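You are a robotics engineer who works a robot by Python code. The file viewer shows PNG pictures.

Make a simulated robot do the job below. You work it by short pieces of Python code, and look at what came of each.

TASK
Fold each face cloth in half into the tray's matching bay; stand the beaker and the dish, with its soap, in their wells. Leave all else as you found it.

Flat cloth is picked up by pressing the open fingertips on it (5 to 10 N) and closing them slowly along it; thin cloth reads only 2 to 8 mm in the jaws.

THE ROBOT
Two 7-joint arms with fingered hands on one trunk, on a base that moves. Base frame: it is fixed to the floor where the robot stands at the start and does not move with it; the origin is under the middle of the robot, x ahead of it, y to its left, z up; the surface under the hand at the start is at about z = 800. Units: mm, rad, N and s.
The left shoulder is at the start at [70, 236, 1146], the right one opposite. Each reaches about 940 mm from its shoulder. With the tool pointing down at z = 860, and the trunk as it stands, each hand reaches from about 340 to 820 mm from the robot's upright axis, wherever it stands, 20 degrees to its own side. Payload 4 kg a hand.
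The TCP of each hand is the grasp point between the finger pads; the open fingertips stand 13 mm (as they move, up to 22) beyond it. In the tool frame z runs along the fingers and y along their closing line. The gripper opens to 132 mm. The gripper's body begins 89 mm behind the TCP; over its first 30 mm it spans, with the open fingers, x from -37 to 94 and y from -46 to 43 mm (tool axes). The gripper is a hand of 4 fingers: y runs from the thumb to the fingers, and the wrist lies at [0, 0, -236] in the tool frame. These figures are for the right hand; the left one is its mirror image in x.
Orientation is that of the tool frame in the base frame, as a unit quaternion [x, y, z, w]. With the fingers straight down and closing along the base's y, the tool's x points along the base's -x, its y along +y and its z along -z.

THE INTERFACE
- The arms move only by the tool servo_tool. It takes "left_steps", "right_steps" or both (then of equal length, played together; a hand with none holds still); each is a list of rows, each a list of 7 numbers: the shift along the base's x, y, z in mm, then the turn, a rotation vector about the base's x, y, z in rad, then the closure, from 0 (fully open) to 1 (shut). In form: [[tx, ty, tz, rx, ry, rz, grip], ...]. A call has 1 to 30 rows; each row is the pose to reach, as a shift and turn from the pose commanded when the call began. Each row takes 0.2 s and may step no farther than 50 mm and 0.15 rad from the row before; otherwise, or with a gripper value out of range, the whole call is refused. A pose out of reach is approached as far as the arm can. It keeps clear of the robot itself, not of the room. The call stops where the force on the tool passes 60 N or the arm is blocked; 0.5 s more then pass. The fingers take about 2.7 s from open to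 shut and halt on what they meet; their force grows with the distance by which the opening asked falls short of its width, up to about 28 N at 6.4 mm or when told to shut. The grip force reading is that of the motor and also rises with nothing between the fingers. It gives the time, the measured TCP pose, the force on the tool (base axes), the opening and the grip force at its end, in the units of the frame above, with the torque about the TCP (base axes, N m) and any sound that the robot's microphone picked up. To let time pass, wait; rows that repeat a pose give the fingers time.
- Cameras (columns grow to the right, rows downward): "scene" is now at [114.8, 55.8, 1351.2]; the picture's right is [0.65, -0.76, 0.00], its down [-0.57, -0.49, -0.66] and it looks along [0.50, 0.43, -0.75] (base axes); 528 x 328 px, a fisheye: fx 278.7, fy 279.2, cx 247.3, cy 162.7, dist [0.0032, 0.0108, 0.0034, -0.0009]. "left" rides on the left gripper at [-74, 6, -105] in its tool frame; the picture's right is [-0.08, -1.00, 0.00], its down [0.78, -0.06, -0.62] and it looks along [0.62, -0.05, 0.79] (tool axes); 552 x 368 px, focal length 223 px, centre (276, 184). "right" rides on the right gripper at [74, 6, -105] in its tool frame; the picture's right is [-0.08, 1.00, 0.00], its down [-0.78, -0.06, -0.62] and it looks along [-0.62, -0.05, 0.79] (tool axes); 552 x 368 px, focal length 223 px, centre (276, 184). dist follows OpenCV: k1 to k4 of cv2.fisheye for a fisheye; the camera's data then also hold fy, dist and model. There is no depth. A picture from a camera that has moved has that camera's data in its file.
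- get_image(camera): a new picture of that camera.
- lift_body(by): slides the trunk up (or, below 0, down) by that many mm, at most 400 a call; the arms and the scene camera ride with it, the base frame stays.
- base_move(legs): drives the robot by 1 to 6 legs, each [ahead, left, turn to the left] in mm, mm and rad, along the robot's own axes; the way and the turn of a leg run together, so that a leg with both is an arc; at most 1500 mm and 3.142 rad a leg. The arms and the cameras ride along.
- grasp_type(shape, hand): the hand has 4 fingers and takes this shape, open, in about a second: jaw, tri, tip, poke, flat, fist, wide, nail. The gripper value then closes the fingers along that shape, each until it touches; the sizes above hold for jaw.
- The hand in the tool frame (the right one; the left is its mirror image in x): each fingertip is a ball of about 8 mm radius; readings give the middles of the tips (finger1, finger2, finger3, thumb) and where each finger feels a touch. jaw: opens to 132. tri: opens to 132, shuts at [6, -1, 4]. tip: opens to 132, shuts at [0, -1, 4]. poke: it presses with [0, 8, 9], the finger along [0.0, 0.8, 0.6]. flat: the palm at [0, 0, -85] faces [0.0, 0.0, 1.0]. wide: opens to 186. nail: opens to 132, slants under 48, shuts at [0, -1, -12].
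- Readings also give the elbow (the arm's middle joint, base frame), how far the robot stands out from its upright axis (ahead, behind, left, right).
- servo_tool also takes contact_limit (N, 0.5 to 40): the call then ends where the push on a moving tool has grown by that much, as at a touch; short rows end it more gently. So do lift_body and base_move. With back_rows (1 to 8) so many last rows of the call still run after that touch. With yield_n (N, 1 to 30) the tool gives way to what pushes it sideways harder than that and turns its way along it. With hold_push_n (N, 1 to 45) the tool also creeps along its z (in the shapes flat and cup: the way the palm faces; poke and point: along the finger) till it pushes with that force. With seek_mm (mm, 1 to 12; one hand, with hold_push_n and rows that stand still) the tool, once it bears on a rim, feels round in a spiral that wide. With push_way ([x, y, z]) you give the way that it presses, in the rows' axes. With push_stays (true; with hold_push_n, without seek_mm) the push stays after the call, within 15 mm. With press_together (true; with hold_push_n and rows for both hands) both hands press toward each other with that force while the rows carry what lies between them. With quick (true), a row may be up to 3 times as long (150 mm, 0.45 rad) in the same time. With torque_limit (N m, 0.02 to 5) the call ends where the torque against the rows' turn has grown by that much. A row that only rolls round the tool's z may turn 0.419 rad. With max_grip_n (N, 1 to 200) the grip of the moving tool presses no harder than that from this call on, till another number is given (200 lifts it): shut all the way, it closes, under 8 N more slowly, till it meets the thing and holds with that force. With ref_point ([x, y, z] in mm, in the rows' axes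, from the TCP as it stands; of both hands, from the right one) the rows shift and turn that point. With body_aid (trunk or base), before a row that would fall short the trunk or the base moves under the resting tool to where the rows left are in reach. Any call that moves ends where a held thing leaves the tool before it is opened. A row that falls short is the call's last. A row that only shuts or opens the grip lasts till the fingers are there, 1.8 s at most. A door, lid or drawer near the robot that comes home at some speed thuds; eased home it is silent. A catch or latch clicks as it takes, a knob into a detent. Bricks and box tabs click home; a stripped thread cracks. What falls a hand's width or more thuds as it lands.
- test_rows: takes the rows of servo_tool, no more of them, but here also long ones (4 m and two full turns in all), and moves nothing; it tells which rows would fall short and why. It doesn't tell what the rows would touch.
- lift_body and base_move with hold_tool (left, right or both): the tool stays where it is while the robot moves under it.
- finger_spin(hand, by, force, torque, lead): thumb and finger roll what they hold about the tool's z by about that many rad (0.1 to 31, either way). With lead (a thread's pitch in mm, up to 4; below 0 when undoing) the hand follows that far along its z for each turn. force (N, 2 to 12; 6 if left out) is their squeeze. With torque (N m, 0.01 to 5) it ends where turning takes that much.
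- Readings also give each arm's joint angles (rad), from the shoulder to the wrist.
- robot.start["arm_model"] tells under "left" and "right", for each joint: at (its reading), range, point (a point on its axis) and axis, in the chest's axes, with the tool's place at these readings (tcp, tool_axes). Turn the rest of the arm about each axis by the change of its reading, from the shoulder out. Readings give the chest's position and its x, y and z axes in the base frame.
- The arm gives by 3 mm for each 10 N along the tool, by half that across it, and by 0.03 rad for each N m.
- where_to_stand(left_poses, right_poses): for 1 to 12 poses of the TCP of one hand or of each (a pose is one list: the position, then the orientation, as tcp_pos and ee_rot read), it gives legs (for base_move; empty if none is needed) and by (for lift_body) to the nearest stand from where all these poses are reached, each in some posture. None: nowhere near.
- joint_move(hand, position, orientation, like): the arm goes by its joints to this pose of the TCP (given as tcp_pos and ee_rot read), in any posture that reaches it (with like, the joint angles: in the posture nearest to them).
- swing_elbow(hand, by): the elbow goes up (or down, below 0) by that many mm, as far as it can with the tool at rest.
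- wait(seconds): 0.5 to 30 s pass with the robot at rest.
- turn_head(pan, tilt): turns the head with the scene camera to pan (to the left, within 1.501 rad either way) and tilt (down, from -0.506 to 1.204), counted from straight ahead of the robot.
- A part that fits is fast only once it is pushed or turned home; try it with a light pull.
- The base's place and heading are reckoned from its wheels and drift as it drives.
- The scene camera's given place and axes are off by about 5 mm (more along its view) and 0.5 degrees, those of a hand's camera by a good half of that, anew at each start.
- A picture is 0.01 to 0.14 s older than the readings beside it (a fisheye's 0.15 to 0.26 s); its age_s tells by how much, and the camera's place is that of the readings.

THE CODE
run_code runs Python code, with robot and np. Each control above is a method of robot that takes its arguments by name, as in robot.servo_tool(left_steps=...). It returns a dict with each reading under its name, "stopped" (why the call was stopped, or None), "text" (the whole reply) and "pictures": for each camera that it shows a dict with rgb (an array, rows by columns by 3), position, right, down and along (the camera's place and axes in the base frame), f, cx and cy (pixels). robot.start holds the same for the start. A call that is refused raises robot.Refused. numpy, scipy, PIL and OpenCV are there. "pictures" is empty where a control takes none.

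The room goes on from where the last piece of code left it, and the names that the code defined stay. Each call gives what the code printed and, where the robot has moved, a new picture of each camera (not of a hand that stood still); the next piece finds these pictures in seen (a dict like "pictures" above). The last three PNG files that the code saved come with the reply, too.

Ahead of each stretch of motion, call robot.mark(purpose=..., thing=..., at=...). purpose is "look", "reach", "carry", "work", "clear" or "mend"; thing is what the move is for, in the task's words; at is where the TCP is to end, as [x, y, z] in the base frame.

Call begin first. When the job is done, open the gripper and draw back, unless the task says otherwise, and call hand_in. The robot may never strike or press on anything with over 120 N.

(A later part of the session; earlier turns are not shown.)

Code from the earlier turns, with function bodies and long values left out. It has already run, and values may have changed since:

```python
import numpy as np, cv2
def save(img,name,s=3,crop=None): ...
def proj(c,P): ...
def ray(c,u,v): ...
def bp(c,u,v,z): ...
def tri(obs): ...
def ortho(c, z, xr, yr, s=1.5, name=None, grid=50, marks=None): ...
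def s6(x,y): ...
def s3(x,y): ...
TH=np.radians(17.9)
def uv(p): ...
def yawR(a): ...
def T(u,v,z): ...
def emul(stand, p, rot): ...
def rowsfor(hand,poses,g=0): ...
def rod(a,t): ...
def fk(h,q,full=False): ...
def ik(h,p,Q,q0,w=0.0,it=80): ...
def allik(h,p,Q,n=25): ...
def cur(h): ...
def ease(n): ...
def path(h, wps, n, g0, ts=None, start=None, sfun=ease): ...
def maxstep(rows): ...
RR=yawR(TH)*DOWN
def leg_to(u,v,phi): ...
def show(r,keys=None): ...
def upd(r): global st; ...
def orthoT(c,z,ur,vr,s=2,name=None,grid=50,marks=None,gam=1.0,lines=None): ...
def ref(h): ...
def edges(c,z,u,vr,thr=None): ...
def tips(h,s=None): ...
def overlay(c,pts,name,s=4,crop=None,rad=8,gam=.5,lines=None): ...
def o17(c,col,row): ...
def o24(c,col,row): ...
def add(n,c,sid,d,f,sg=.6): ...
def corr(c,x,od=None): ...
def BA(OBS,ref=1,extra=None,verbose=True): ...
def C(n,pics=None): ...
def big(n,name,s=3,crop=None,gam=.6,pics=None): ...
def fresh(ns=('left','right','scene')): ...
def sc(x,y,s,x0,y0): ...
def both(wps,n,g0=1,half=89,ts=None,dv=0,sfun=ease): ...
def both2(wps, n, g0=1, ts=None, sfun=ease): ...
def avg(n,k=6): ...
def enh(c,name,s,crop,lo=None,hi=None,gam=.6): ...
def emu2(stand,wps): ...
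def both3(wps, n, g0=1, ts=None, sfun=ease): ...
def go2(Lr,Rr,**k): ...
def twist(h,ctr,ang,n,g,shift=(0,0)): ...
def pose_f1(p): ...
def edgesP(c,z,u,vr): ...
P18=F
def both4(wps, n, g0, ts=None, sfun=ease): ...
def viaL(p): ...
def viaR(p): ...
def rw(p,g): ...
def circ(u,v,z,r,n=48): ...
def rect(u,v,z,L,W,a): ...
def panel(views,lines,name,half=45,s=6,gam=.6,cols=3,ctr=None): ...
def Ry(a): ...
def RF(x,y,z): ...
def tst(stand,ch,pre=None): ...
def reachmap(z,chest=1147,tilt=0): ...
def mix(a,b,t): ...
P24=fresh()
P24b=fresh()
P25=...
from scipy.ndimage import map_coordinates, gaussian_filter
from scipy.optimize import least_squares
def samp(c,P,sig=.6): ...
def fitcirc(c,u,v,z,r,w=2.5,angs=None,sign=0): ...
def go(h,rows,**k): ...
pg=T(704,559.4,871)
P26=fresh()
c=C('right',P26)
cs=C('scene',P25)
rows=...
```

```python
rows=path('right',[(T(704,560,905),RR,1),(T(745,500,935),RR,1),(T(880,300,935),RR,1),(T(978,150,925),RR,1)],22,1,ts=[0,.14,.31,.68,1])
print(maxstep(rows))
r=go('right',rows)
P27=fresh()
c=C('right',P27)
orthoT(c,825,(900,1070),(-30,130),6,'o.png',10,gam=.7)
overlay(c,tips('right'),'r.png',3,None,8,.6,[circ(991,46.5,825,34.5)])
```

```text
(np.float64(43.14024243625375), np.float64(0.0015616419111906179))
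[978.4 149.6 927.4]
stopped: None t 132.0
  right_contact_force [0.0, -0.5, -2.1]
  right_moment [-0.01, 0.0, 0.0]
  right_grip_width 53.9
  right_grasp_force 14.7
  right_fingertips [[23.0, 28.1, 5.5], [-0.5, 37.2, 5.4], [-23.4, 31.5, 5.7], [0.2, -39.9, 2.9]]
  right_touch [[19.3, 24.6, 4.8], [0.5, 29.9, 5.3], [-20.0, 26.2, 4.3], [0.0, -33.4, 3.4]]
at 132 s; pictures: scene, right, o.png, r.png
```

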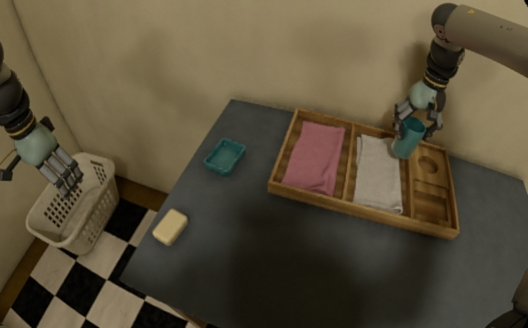

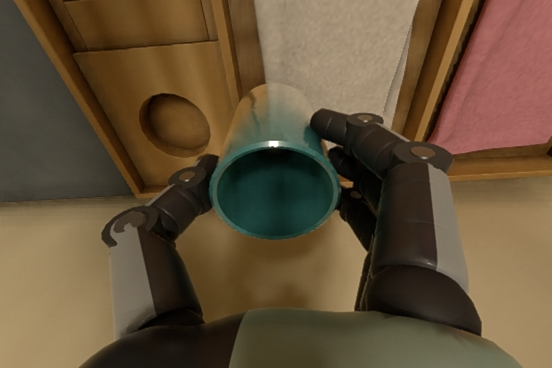

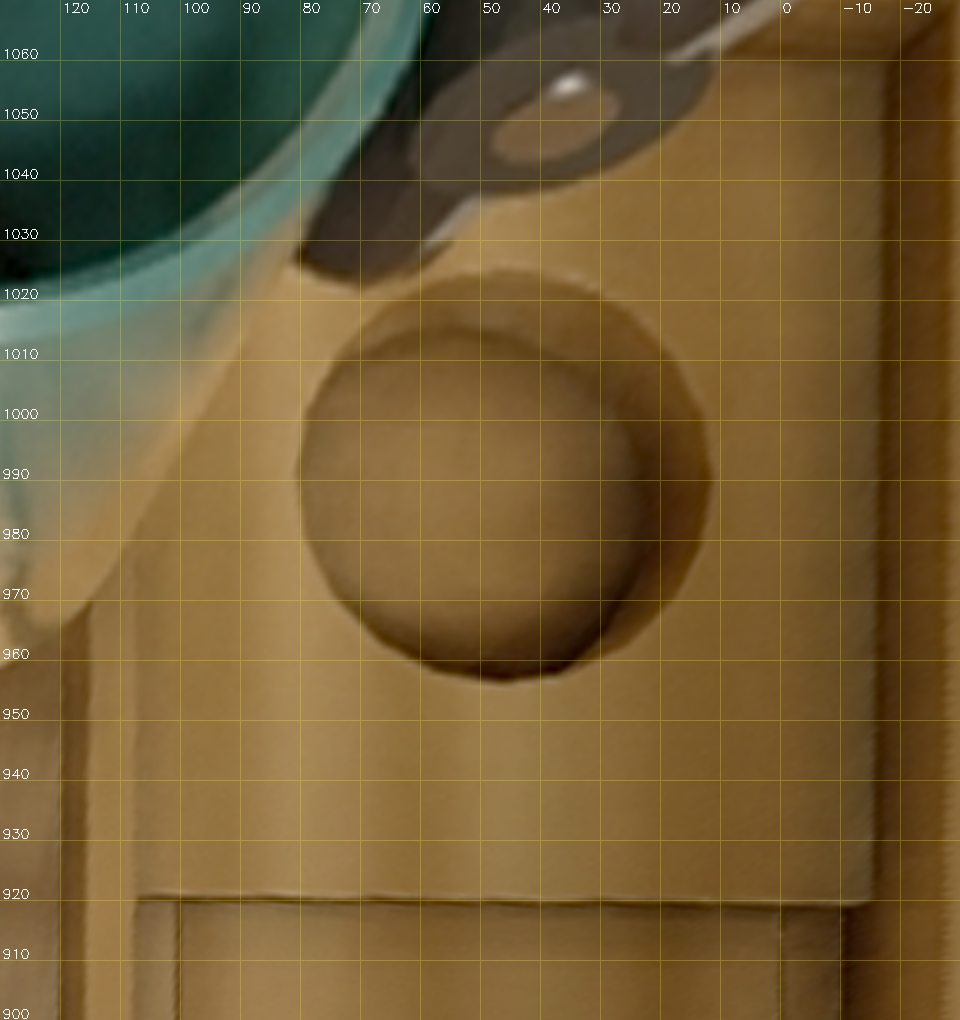

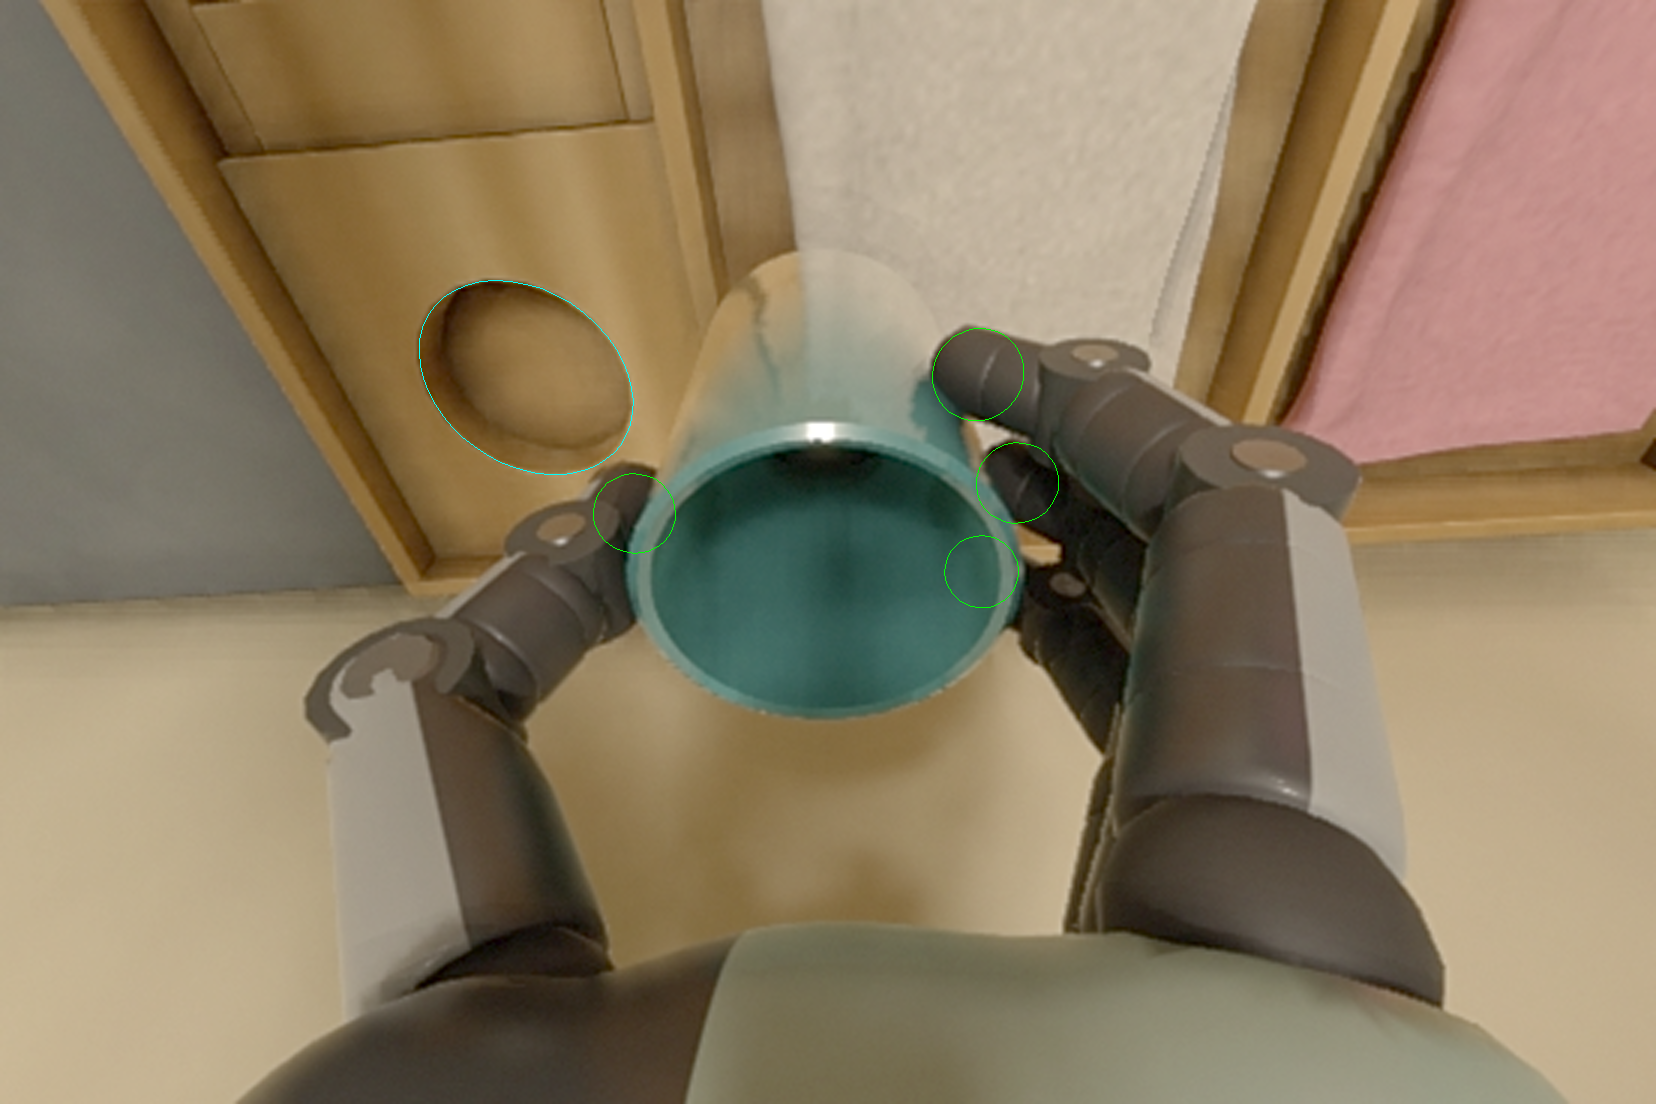

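```python
p=ref('right'); print(p,(cur('right')[1]*RR.inv()).as_rotvec())
print(fitcirc(c,990.7,46,825,34.4))
zt=p[2]+29.6
for z in (zt-2,zt,zt+2): print(z,fitcirc(c,p[0]-1.5,p[1]-1.5,z,28.6,sign=1))
bu,bv=p[0],p[1]-1.5
panel([c],[circ(bu,bv,p[2]-67,32.2),circ(bu,bv,p[2]-62,32.2),circ(bu,bv,zt,32.2)],'b.png',half=100,s=7,cols=1)
panel([C('scene',P27)],[circ(bu,bv,p[2]-67,32.2),circ(bu,bv,zt,32.2),circ(990.7,46,825,34.4)],'a.png',half=45,s=12,cols=1)
```

```text
[978.4 149.6 927.4] [-0.   -0.01 -0.01]
(array([990.63,  46.08,  34.38]), np.float64(0.4642790719301351))
955.0 (array([976.84, 148.68,  28.28]), np.float64(0.9077516442849918))
957.0 (array([975.83, 149.51,  28.33]), np.float64(1.0037317689584306))
959.0 (array([974.78, 148.41,  28.16]), np.float64(1.0619516138844425))
at 132 s; pictures: b.png, a.png
```

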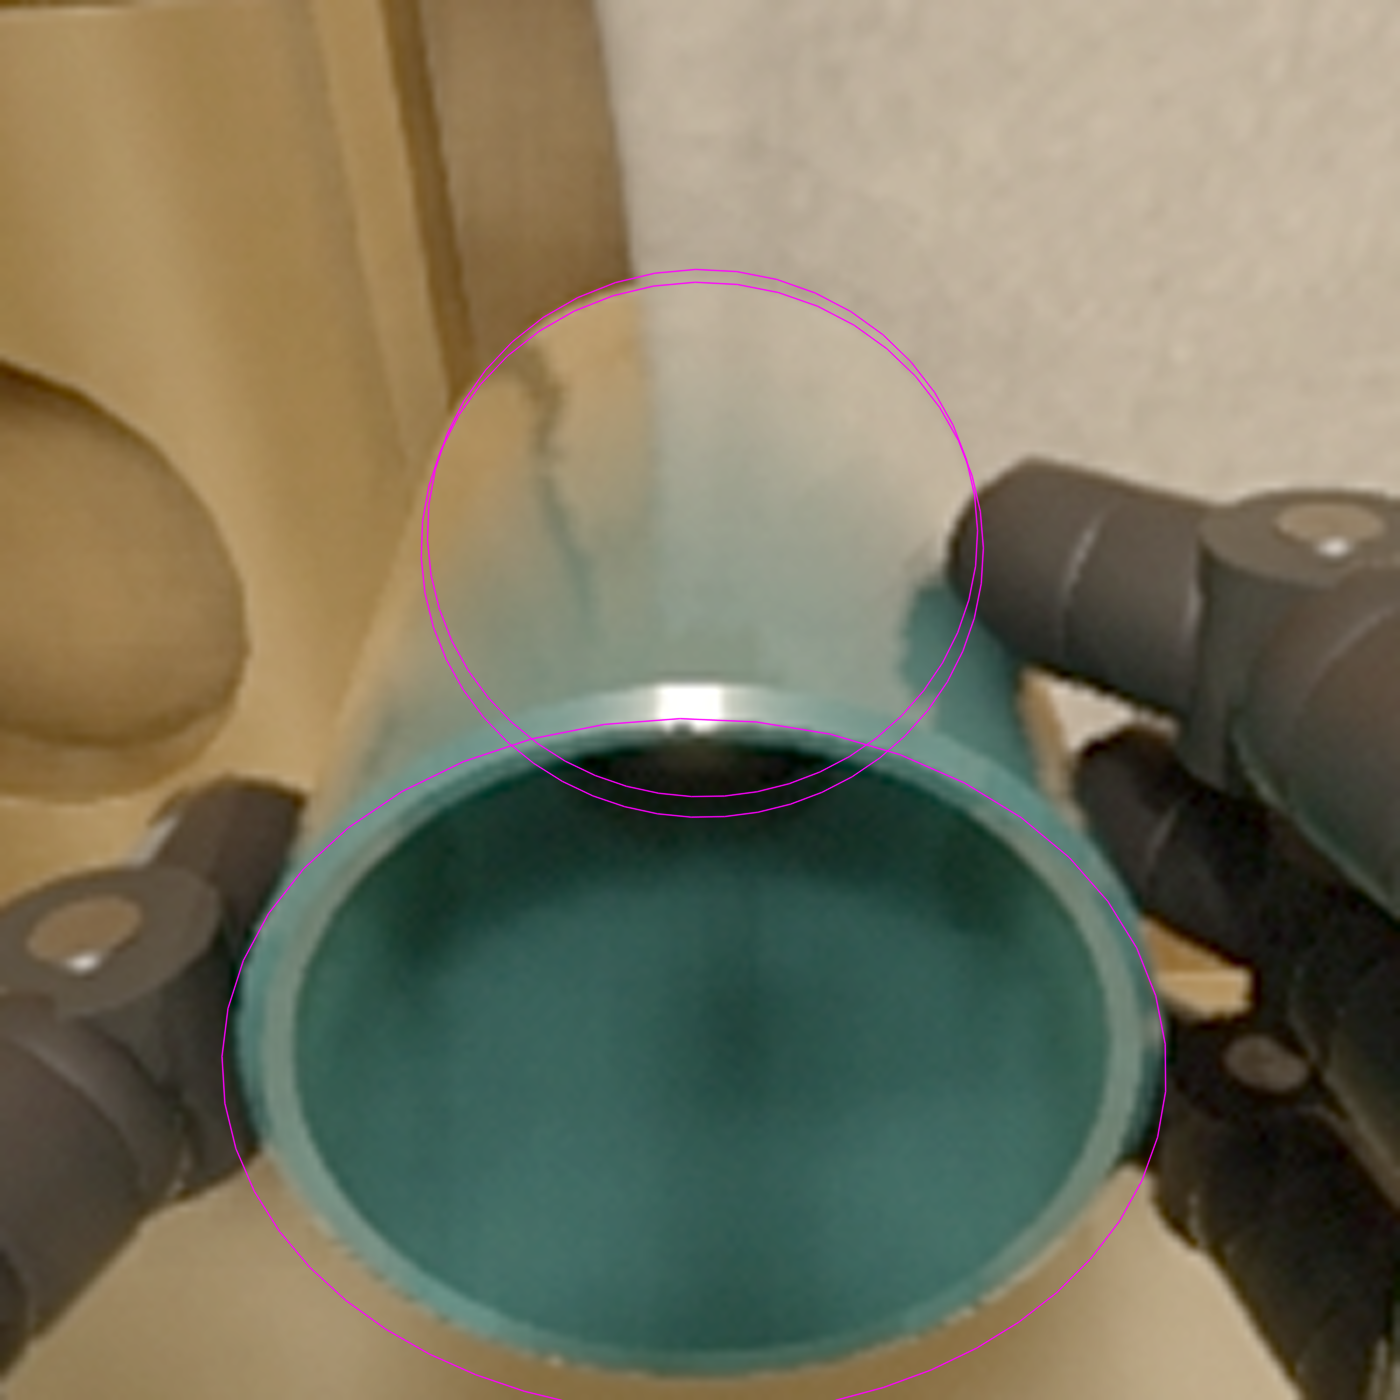

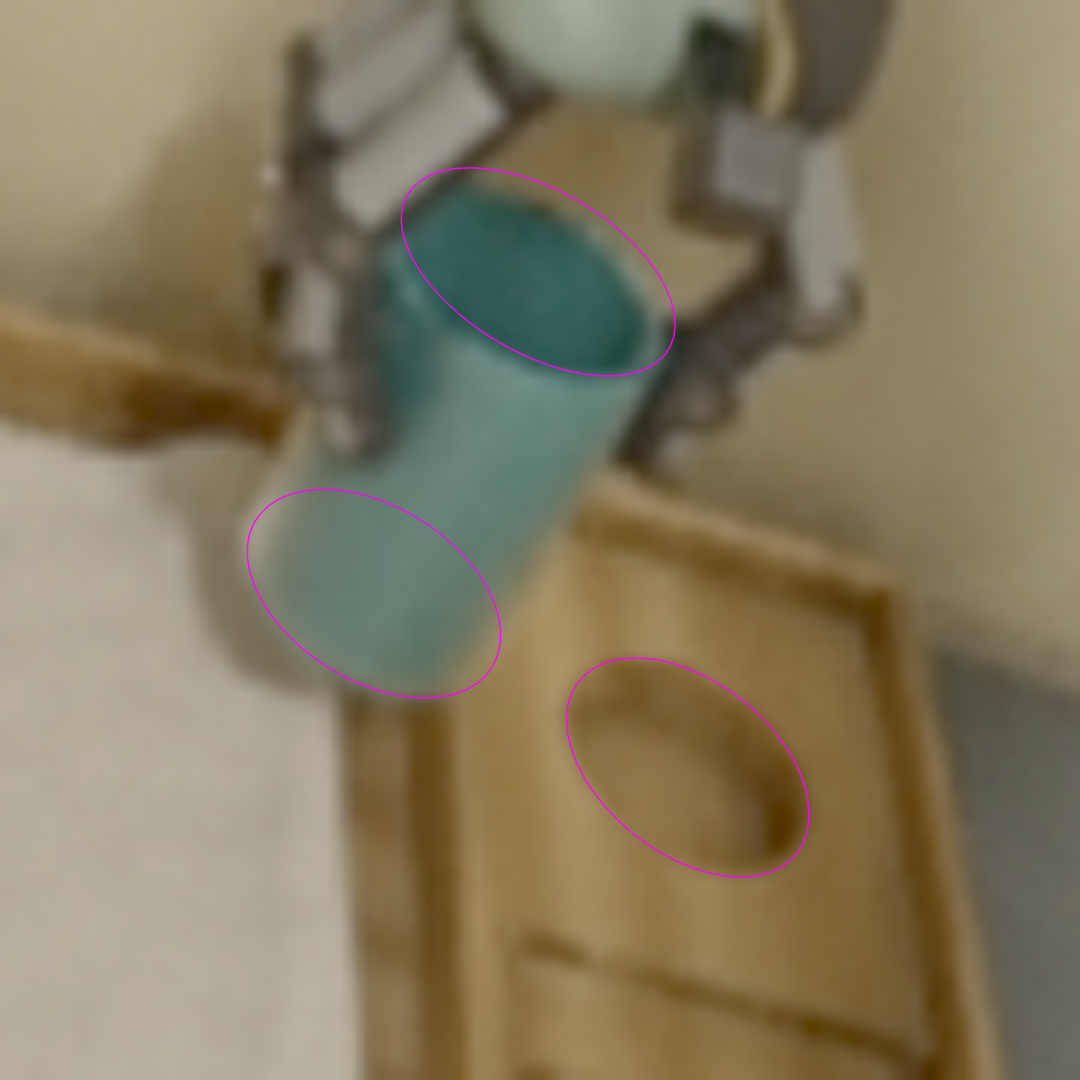

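```python
rows=path('right',[(T(987,80,921),RR,1),(T(990.4,49,909),RR,1),(T(990.4,47.3,899),RR,1)],8,1,ts=[0,.5,.82,1])
print([np.round(uv(cur('right')[0]+np.array(x[:3]))) for x in rows])
r=go('right',rows)
p0,r0=cur('right'); d=T(990.4,47.3,p0[2])-p0; rv=(RR*r0.inv()).as_rotvec()
print(d,rv)
rows=[[d[0],d[1],-z,*rv,1] for z in (4,9,14,18,21,23,25,27,29,31)]
r=go('right',rows,contact_limit=4)
P28=fresh()
```

```text
[array([980., 139., 927.]), array([982., 121., 926.]), array([985., 100., 924.]), array([987.,  80., 921.]), array([989.,  60., 916.]), array([990.,  49., 909.]), array([990.,  48., 903.]), array([990.,  47., 899.])]
[990.2  46.3 897.7]
stopped: None t 133.9
  right_contact_force [-0.2, 0.6, -1.9]
  right_moment [-0.01, 0.01, -0.01]
  right_grip_width 53.9
  right_grasp_force 14.7
  right_fingertips [[23.0, 28.1, 5.5], [-0.5, 37.2, 5.4], [-23.4, 31.5, 5.7], [0.2, -39.9, 2.9]]
  right_touch [[19.3, 23.8, 5.0], [0.3, 30.7, 4.9], [-21.2, 25.2, 4.7], [-0.6, -33.1, 2.7]]
[-0.08  1.02  0.  ] [ 0.   -0.01 -0.  ]
[990.1  48.4 878.9]
stopped: stopped in row 6 (right hand): the force on the tool changed by as much as was asked; the commanded pose now lies on the row's line, as far along as the tool got t 135.7
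  right_contact_force [0.3, 0.4, -1.4]
  right_moment [0.0, 0.01, -0.02]
  right_grip_width 53.9
  right_grasp_force 15.1
  right_fingertips [[23.0, 28.1, 5.5], [-0.5, 37.2, 5.4], [-23.4, 31.5, 5.7], [0.2, -39.9, 2.9]]
  right_touch [[18.9, 23.7, 4.8], [-0.3, 31.1, 4.9], [-21.8, 25.9, 5.6], [0.4, -33.0, 1.8]]
at 136 s; pictures: scene, right
```

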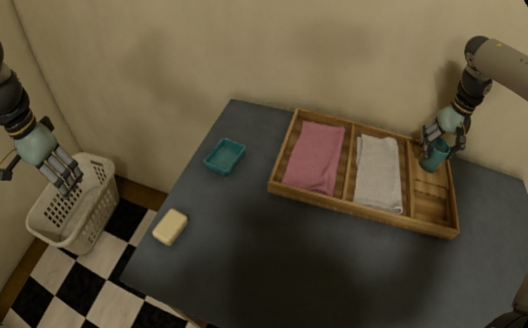

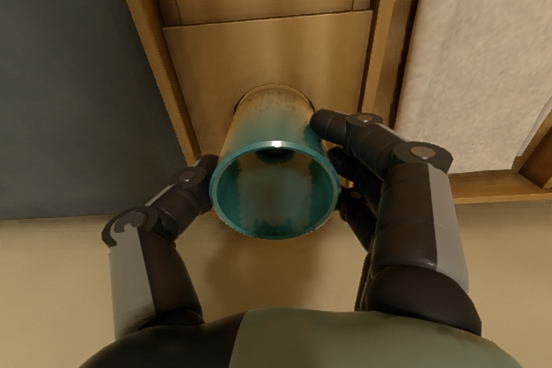

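```python
c=C('right',P28)
big('right','r.png',7,(190,50,360,250),.7,P28)
big('scene','s.png',10,(395,110,475,210),.7,P28)
print(r['text'][:300])
```

```text
time_s: 135.7
left_tcp_pos: [261.6, 988.9, 949.4]
left_ee_rot: [0.988, 0.156, 0.002, -0.001]
left_contact_force: [0.1, 1.0, -0.6]
left_moment: [0.0, -0.01, 0.0]
left_grip_width: 65.1
left_grasp_force: 0.0
left_shape: jaw
left_fingertips: [[-23.4, 39.5, 4.7], [-0.4, 39.7, 4.9], [22.8, 40.3, 4.8], [-0
at 136 s; pictures: r.png, s.png
```

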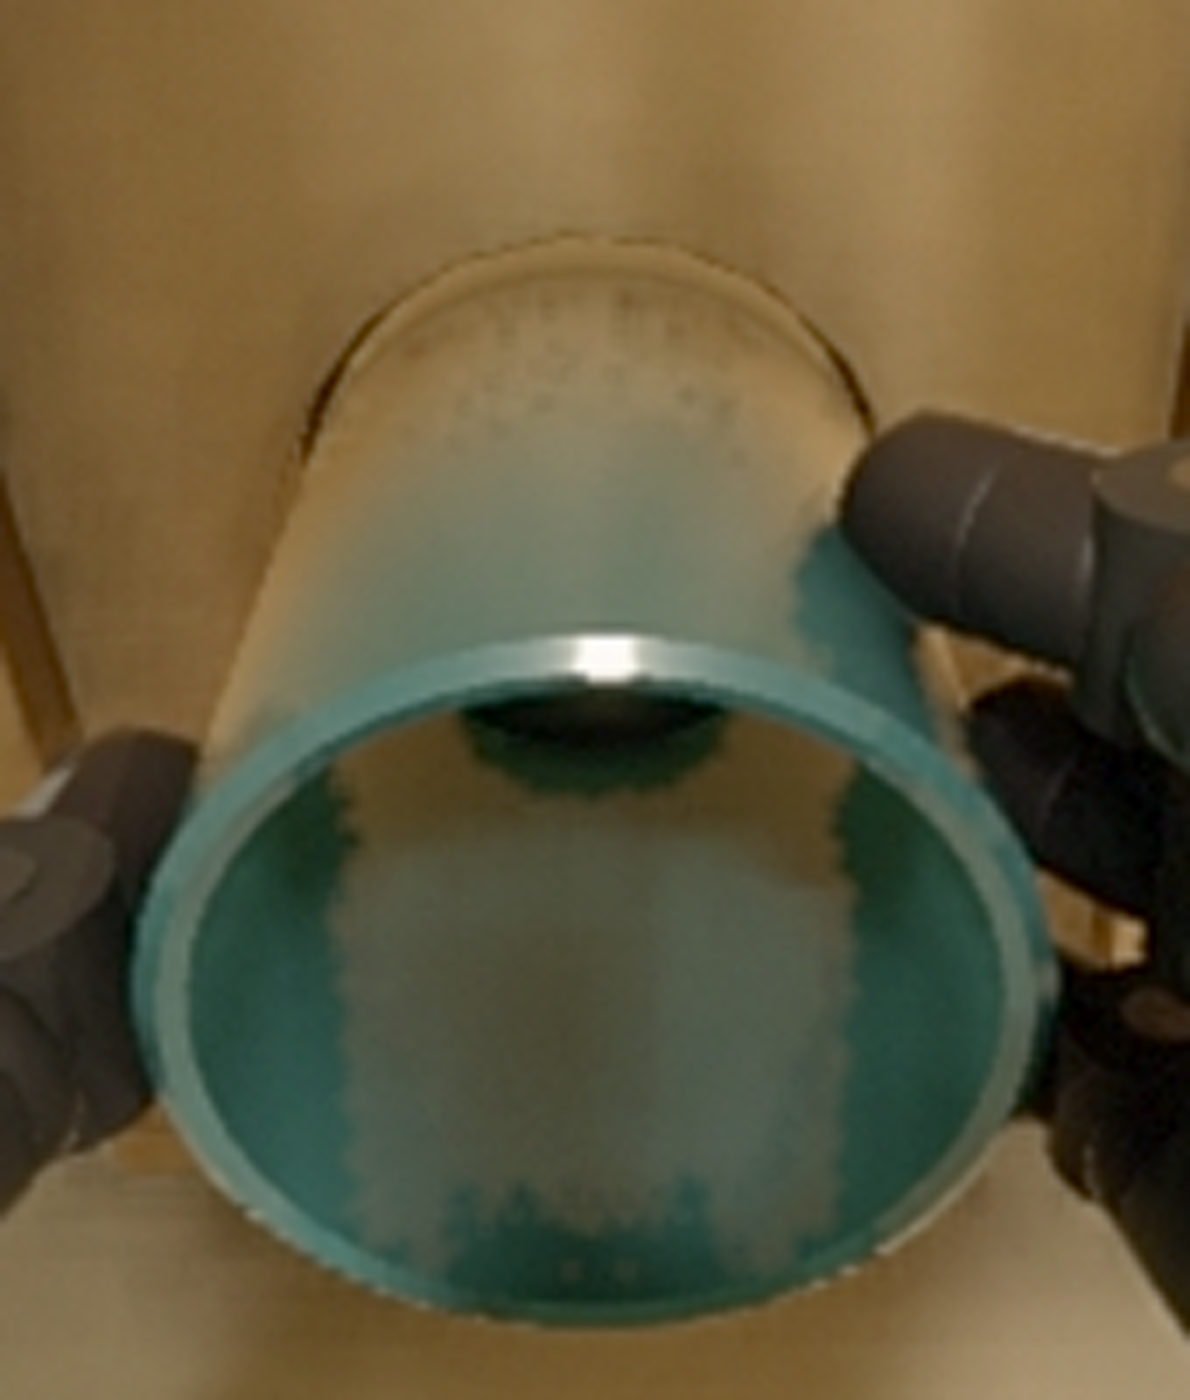

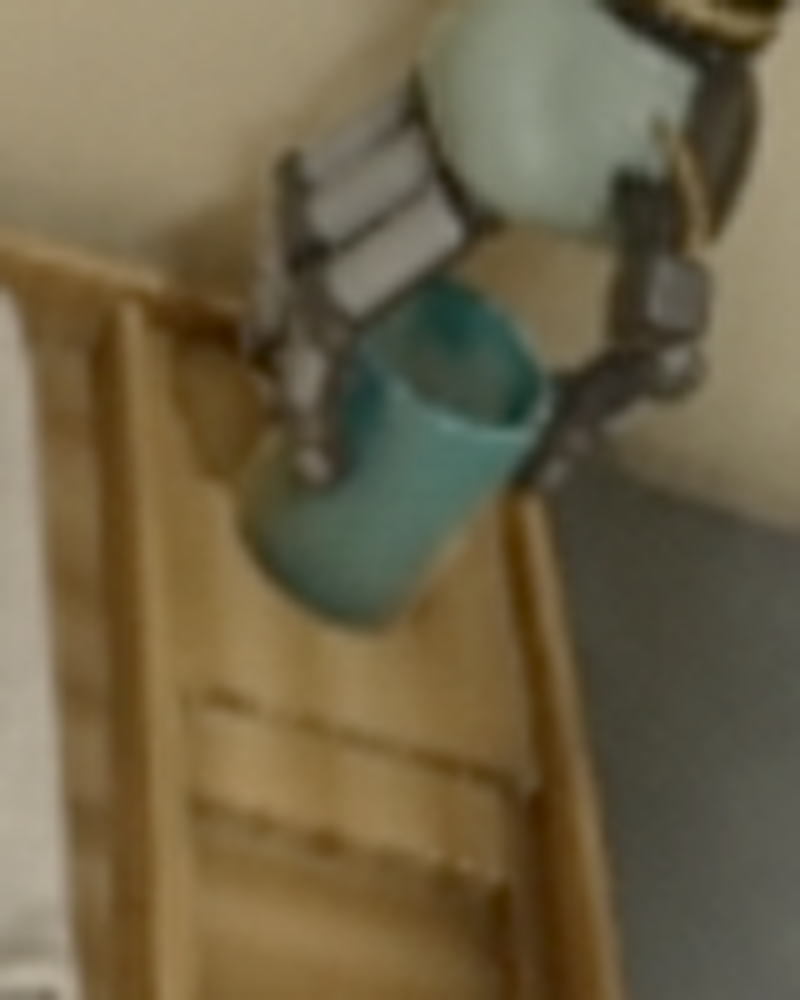

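```python
robot.mark(purpose="clear",thing="beaker",at=[float(x) for x in T(868,150,935)])
p0,r0=cur('right')
rows=[[0,0,-1.5,0,0,0,1],[0,0,-1.5,0,0,0,.34]]
r=go('right',rows)
rows=path('right',[(T(990,48,912),RR,.34),(T(965,68,936),RR,.34),(T(868,150,935),RR,.34)],10,.34,ts=[0,.27,.52,1])
print([np.round(uv(cur('right')[0]+np.array(x[:3]))) for x in rows])
r=go('right',rows)
P29=fresh()
c=C('right',P29)
orthoT(c,820,(775,935),(-30,130),7,'o.png',10,gam=.7)
orthoT(c,815,(770,1070),(100,470),4,'o2.png',50,gam=.8)
```

```text
[989.3  47.8 878.2]
stopped: None t 137.7
  right_contact_force [-0.2, 0.4, 0.0]
  right_moment [0.06, -0.01, 0.0]
  right_grip_width 87.4
  right_grasp_force 0.0
  right_fingertips [[22.9, 50.7, 5.2], [-0.1, 52.7, 5.2], [-23.4, 52.6, 6.1], [0.5, -52.6, 3.4]]
[array([990.,  48., 885.]), array([990.,  48., 896.]), array([990.,  48., 909.]), array([985.,  52., 924.]), array([968.,  66., 936.]), array([948.,  82., 936.]), array([925., 101., 936.]), array([901., 121., 936.]), array([881., 139., 935.]), array([868., 150., 935.])]
[869.5 149.5 935.7]
stopped: None t 140.3
  right_contact_force [-0.3, 0.5, -0.2]
  right_moment [0.03, 0.04, 0.01]
  right_grip_width 87.4
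  right_grasp_force 0.0
  right_fingertips [[22.9, 50.7, 5.2], [-0.1, 52.7, 5.2], [-23.4, 52.6, 6.1], [0.5, -52.6, 3.4]]
at 140 s; pictures: scene, right, o.png, o2.png
```

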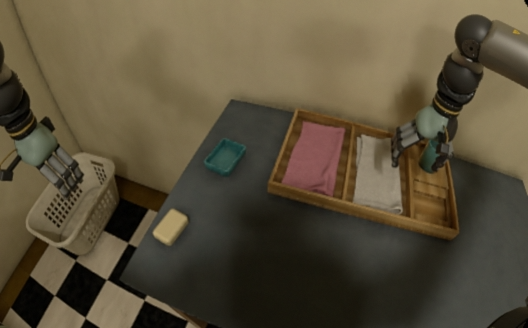

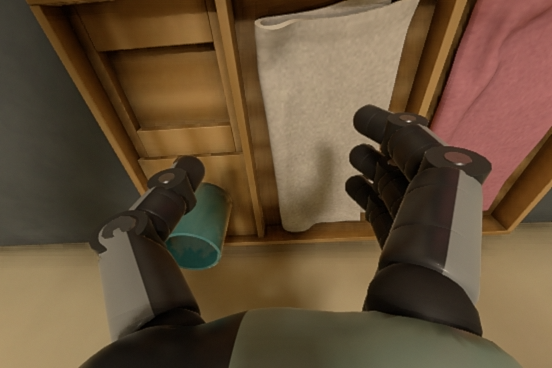

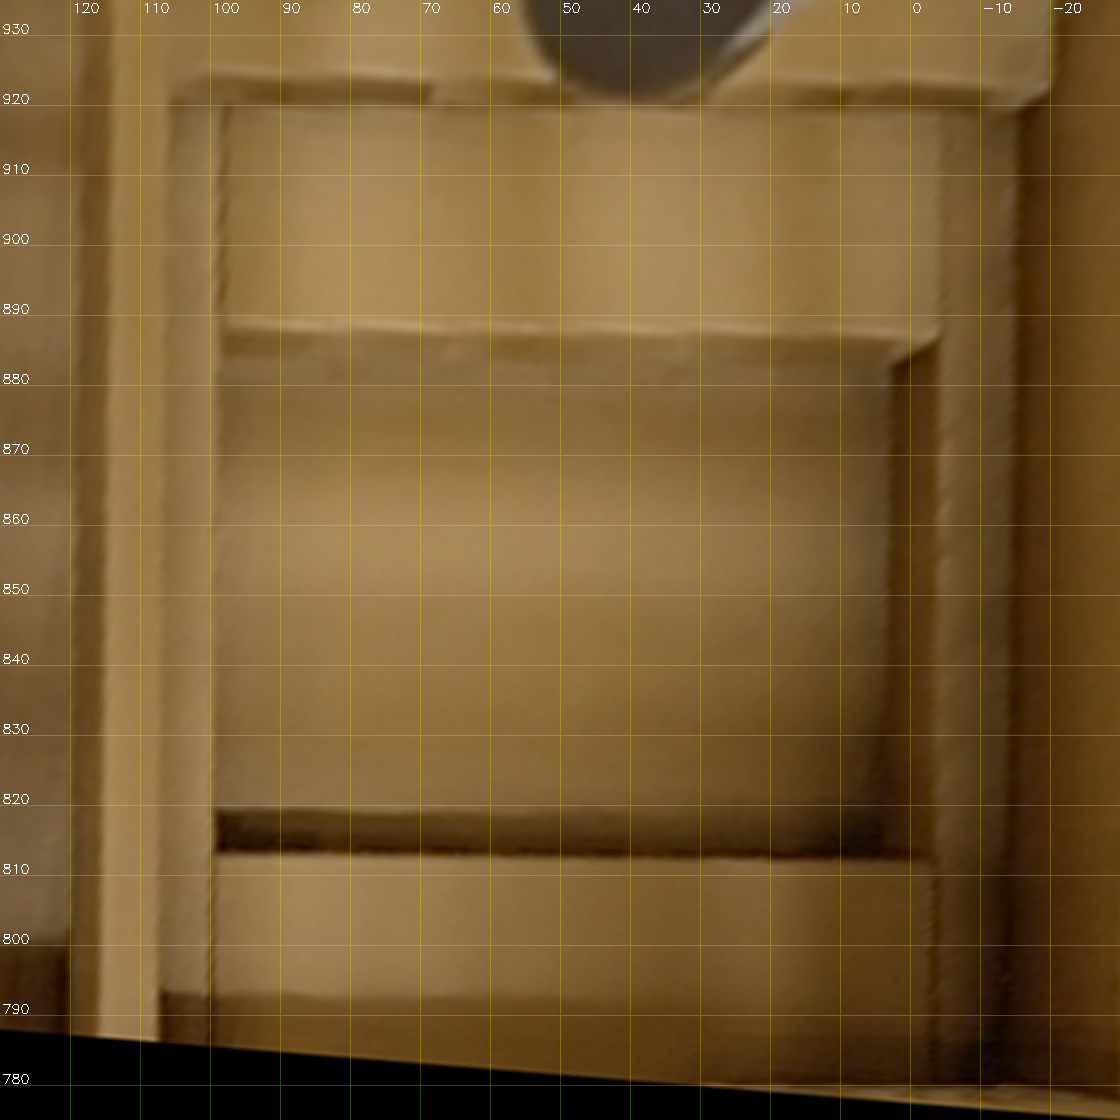

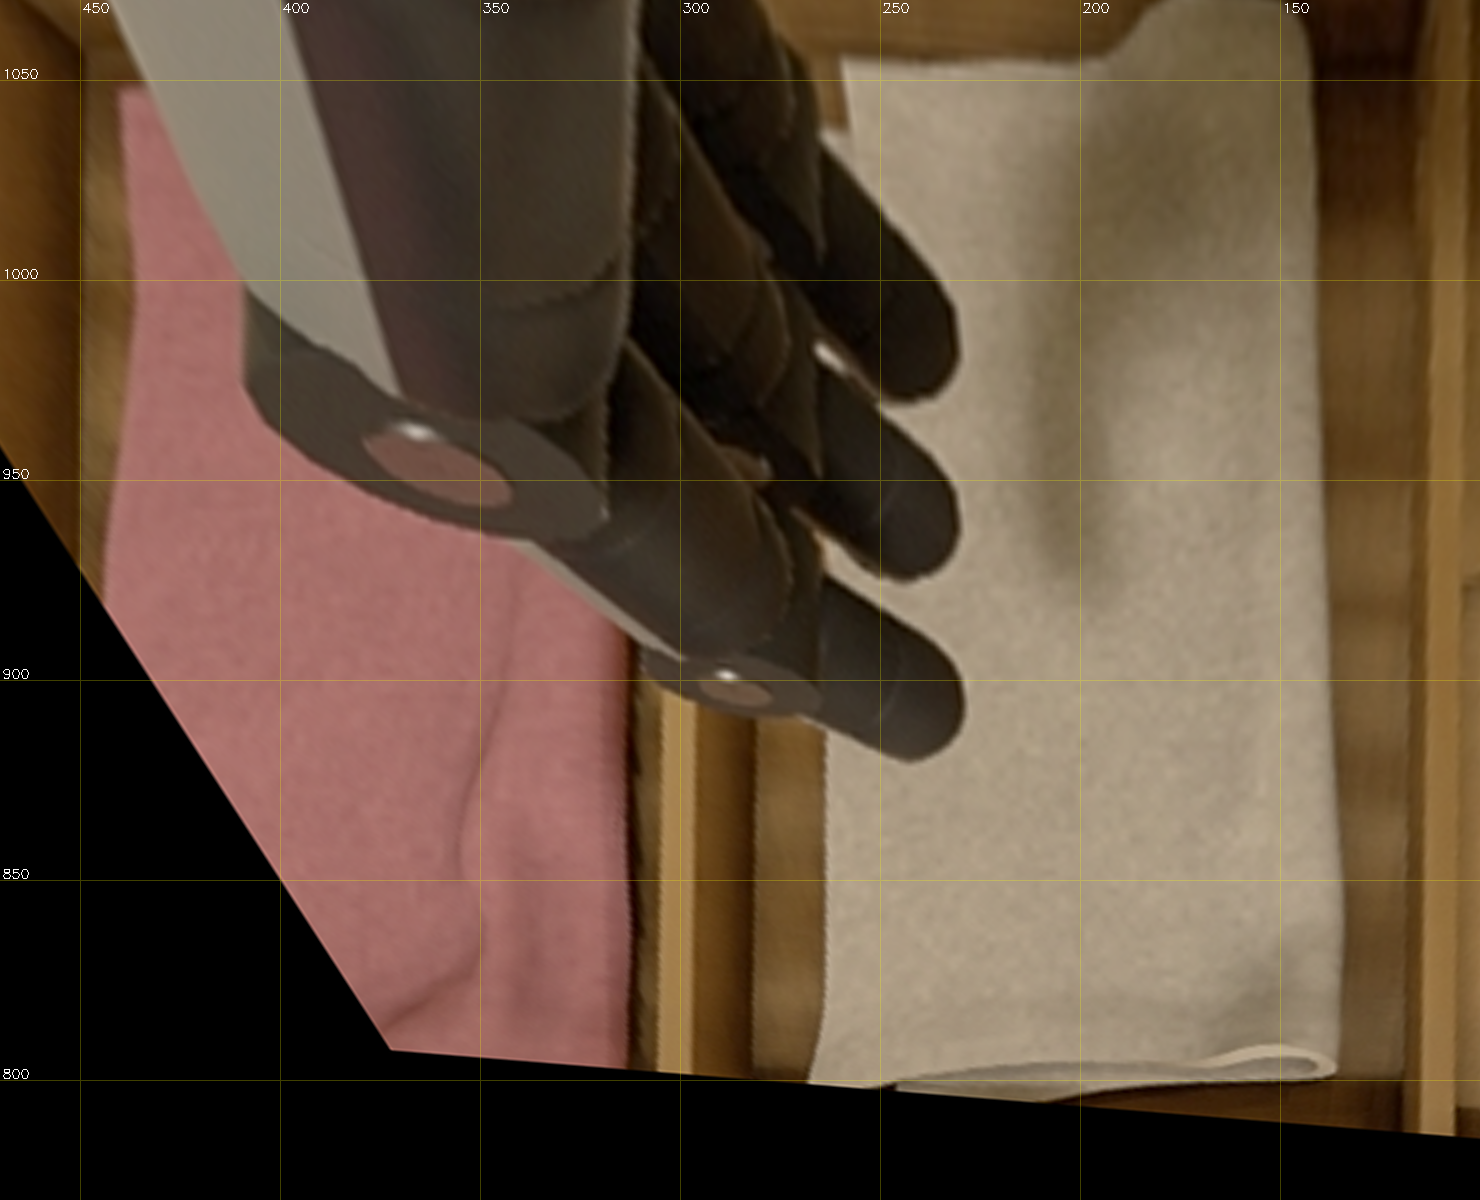

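```python
robot.mark(purpose="reach",thing="soap",at=[float(x) for x in T(607,639,823)])
rows=path('right',[(T(720,420,925),Ry(-4),.34),(T(625,605,893),Ry(-7.5),.34),(T(607,639,866),Ry(-8),.34)],19,.34)
print(maxstep(rows))
r=go('right',rows)
P30=fresh()
c=C('right',P30)
orthoT(c,820,(550,670),(590,690),8,'o.png',10,gam=.8)
```

```text
(np.float64(40.175629288813234), np.float64(0.011923286858499676))
[606.9 641.1 864.6]
stopped: None t 145.0
  right_contact_force [0.1, -0.2, 0.2]
  right_moment [-0.02, 0.06, 0.01]
  right_grip_width 87.4
  right_grasp_force 0.0
  right_fingertips [[22.9, 50.7, 5.2], [-0.1, 52.7, 5.2], [-23.4, 52.6, 6.1], [0.5, -52.6, 3.4]]
at 145 s; pictures: scene, right, o.png
```

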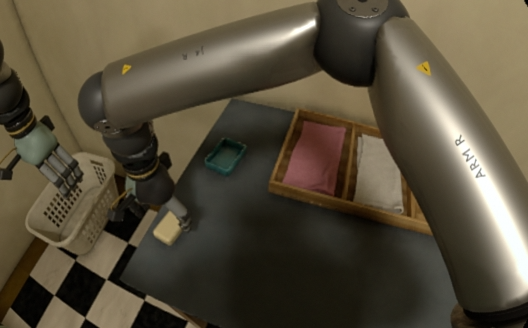

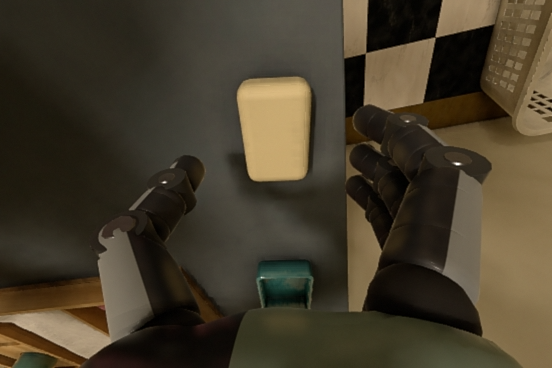

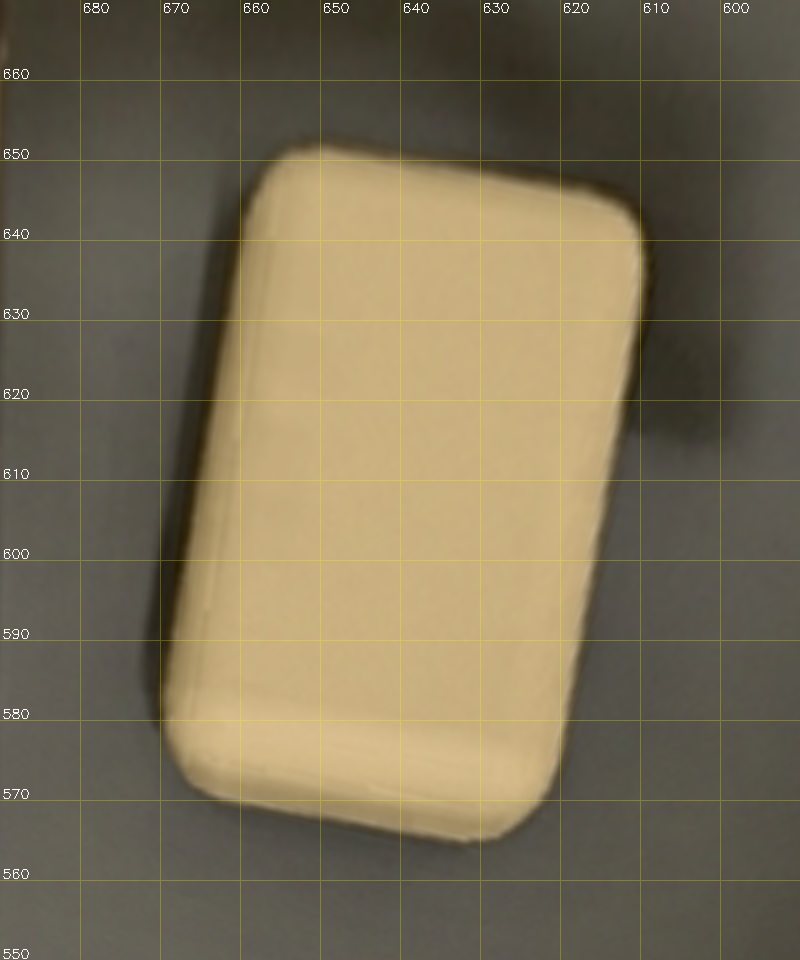

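```python
from scipy.spatial import ConvexHull
def sph(n=300):
    i=np.arange(n)+.5; ph=np.arccos(1-2*i/n); th=np.pi*(1+5**.5)*i
    return np.c_[np.cos(th)*np.sin(ph),np.sin(th)*np.sin(ph),np.cos(ph)]
SP=sph(600)
def rbox(u,v,a,L,W,H,r,z0=803):
    P=np.sign(SP)*[L/2-r,W/2-r,H/2-r]+SP*r
    return yawR(TH+np.radians(a)).apply(P)+T(u,v,z0+H/2)
def sil(c,P):
    q=proj(c,P); return q[ConvexHull(q).vertices]
def edgepts(c,P,w=5):
    h=sil(c,P); ctr=h.mean(0); out=[]
    hh=np.vstack([h,h[:1]]); s=np.r_[0,np.cumsum(np.linalg.norm(np.diff(hh,axis=0),axis=1))]
    ts=np.linspace(0,s[-1],70,endpoint=False); pts=np.c_[np.interp(ts,s,hh[:,0]),np.interp(ts,s,hh[:,1])]
    tn=np.roll(pts,-1,0)-np.roll(pts,1,0); nn=np.c_[tn[:,1],-tn[:,0]]; nn/=np.linalg.norm(nn,axis=1)[:,None]
    nn*=np.sign(((pts-ctr)*nn).sum(1))[:,None]
    im=c['rgb'].astype(float); f=gaussian_filter(im[...,0]-im[...,2],.6)
    d=np.arange(-w,w,.1)
    for p,n in zip(pts,nn):
        q=p+d[:,None]*n
        if q.min()<1 or q[:,0].max()>550 or q[:,1].max()>366: continue
        g=-np.gradient(gaussian_filter(map_coordinates(f,[q[:,1],q[:,0]],order=1),4))
        if g.max()>.5: out.append(q[np.argmax(g)])
    return np.array(out)
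def sd(h,pts):
    cnt=h.astype(np.float32); return np.array([cv2.pointPolygonTest(cnt,(float(x),float(y)),True) for x,y in pts])
x0=[607.7,639.7,-9.6,77,51,25,7]
vs=[C('right',P30),C('left',P25),C('left',P24b),C('left',P18)]
E=[edgepts(c,rbox(*x0)) for c in vs]
def f(x):
    out=[]
    for i,(c,e) in enumerate(zip(vs,E)):
        du,dv=(0,0) if i==0 else x[7+2*(i-1):9+2*(i-1)]
        out+=list(sd(sil(c,rbox(x[0]+du,x[1]+dv,*x[2:7])),e))
    return np.r_[out,np.array(x[7:])*.5]
s=least_squares(f,x0+[0.1]*6,loss='soft_l1',f_scale=.4,diff_step=None,x_scale=1,jac=lambda x:np.array([(f(x+np.eye(len(x))[i]*.2)-f(x-np.eye(len(x))[i]*.2))/.4 for i in range(len(x))]).T)
print(s.x.round(1),np.median(abs(s.fun)))
P=rbox(*s.x[:7])
panel(vs,[P[ConvexHull(proj(vs[0],P)).vertices]],'a.png',half=70,s=5,cols=2)
```

```text
[607.2 640.1 -10.   77.2  49.7  28.    9.6  -3.1   1.6  -2.3  -0.   -3.7  -3.4] 0.13457365738376484
at 145 s; pictures: a.png
```

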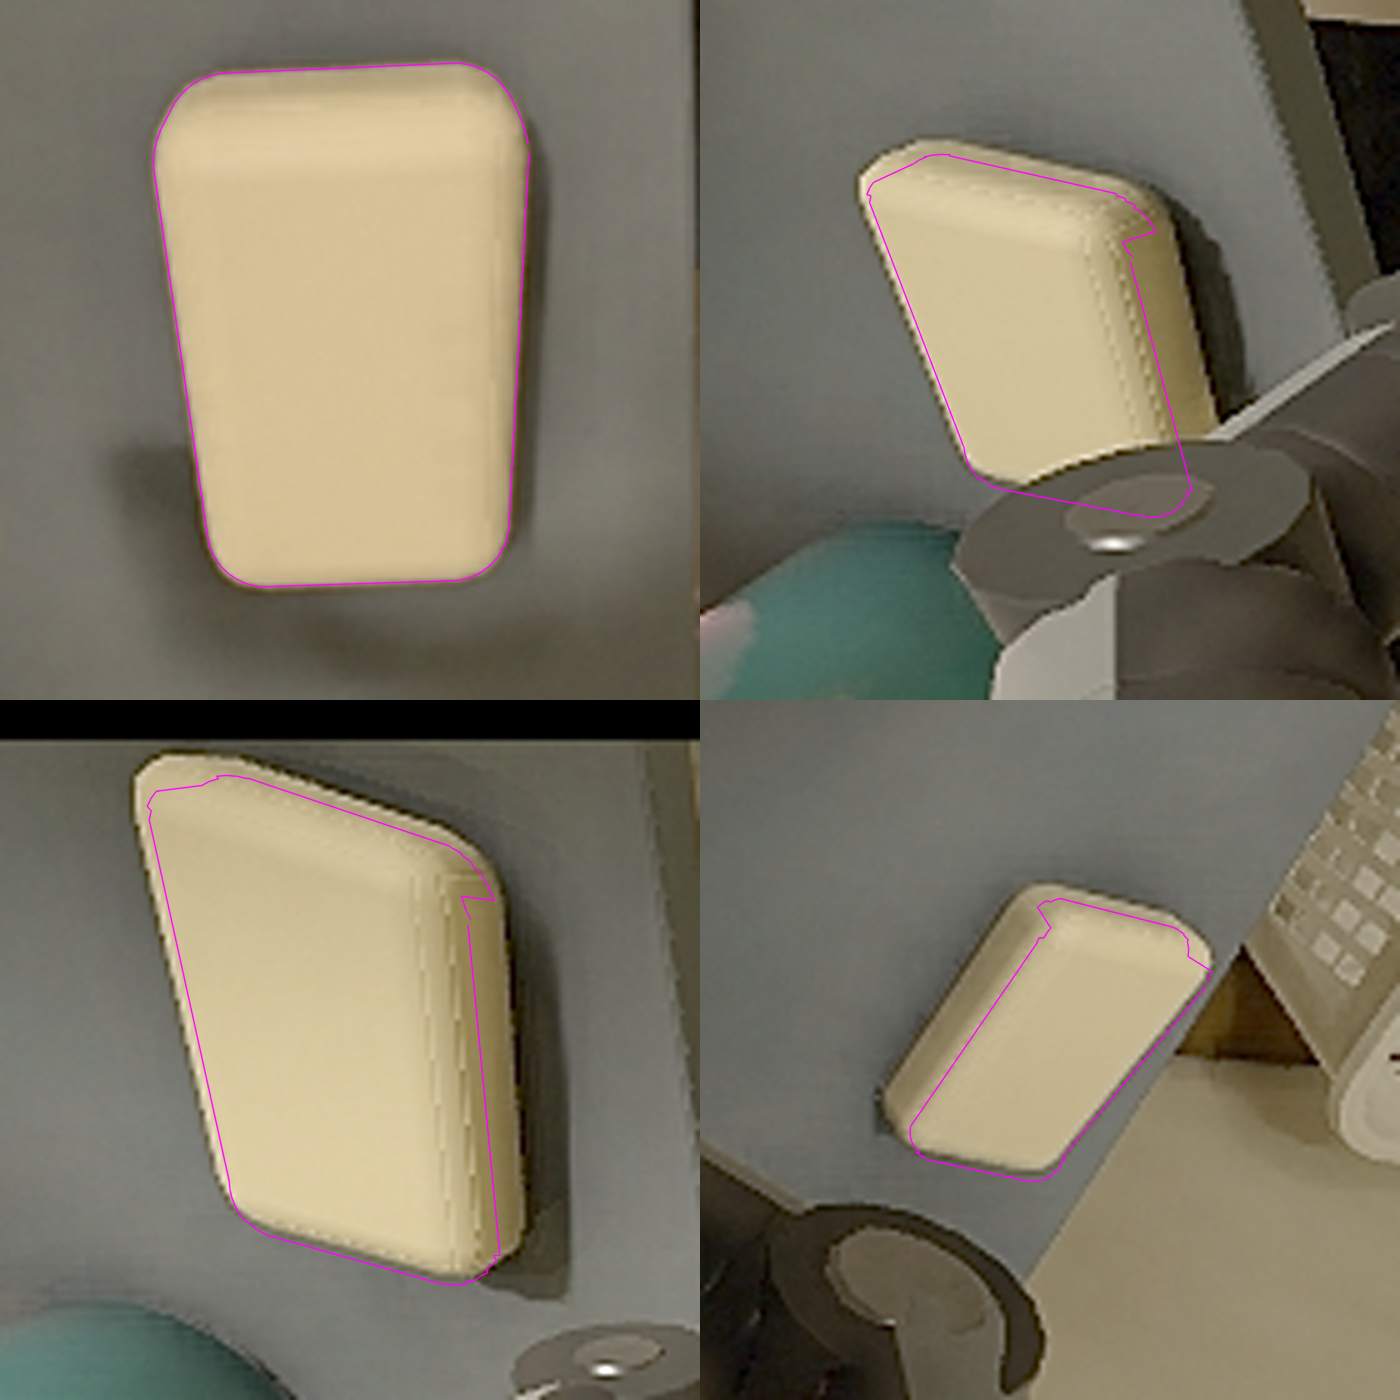

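```python
Rs=Ry(-10)
pg=T(607.2,640.1,823.7)+Rs.apply([0,1,0])
rows=path('right',[(pg+[0,0,18],Rs,.38),(pg,Rs,.45)],6,.34)
rows+=[rows[-1][:6]+[1.0]]
r=go('right',rows,max_grip_n=12)
P31=fresh()
print((cur('right')[1]*RR.inv()).as_rotvec()*57.3)
```

```text
[606.2 640.4 823.7]
stopped: None t 148.4
  right_contact_force [1.5, -0.2, 0.0]
  right_moment [0.03, -0.01, -0.01]
  right_grip_width 44.8
  right_grasp_force 11.9
  right_fingertips [[22.1, 29.9, 5.3], [-0.1, 31.6, 4.5], [-22.5, 31.5, 5.2], [-0.3, -32.4, 4.4]]
  right_touch [[22.6, 23.9, 4.9], [-0.4, 24.3, 4.5], [-22.4, 25.1, 5.3], [0.3, -26.0, 4.0]]
[ 0.36 -0.06 -9.99]
at 148 s; pictures: scene, right
```

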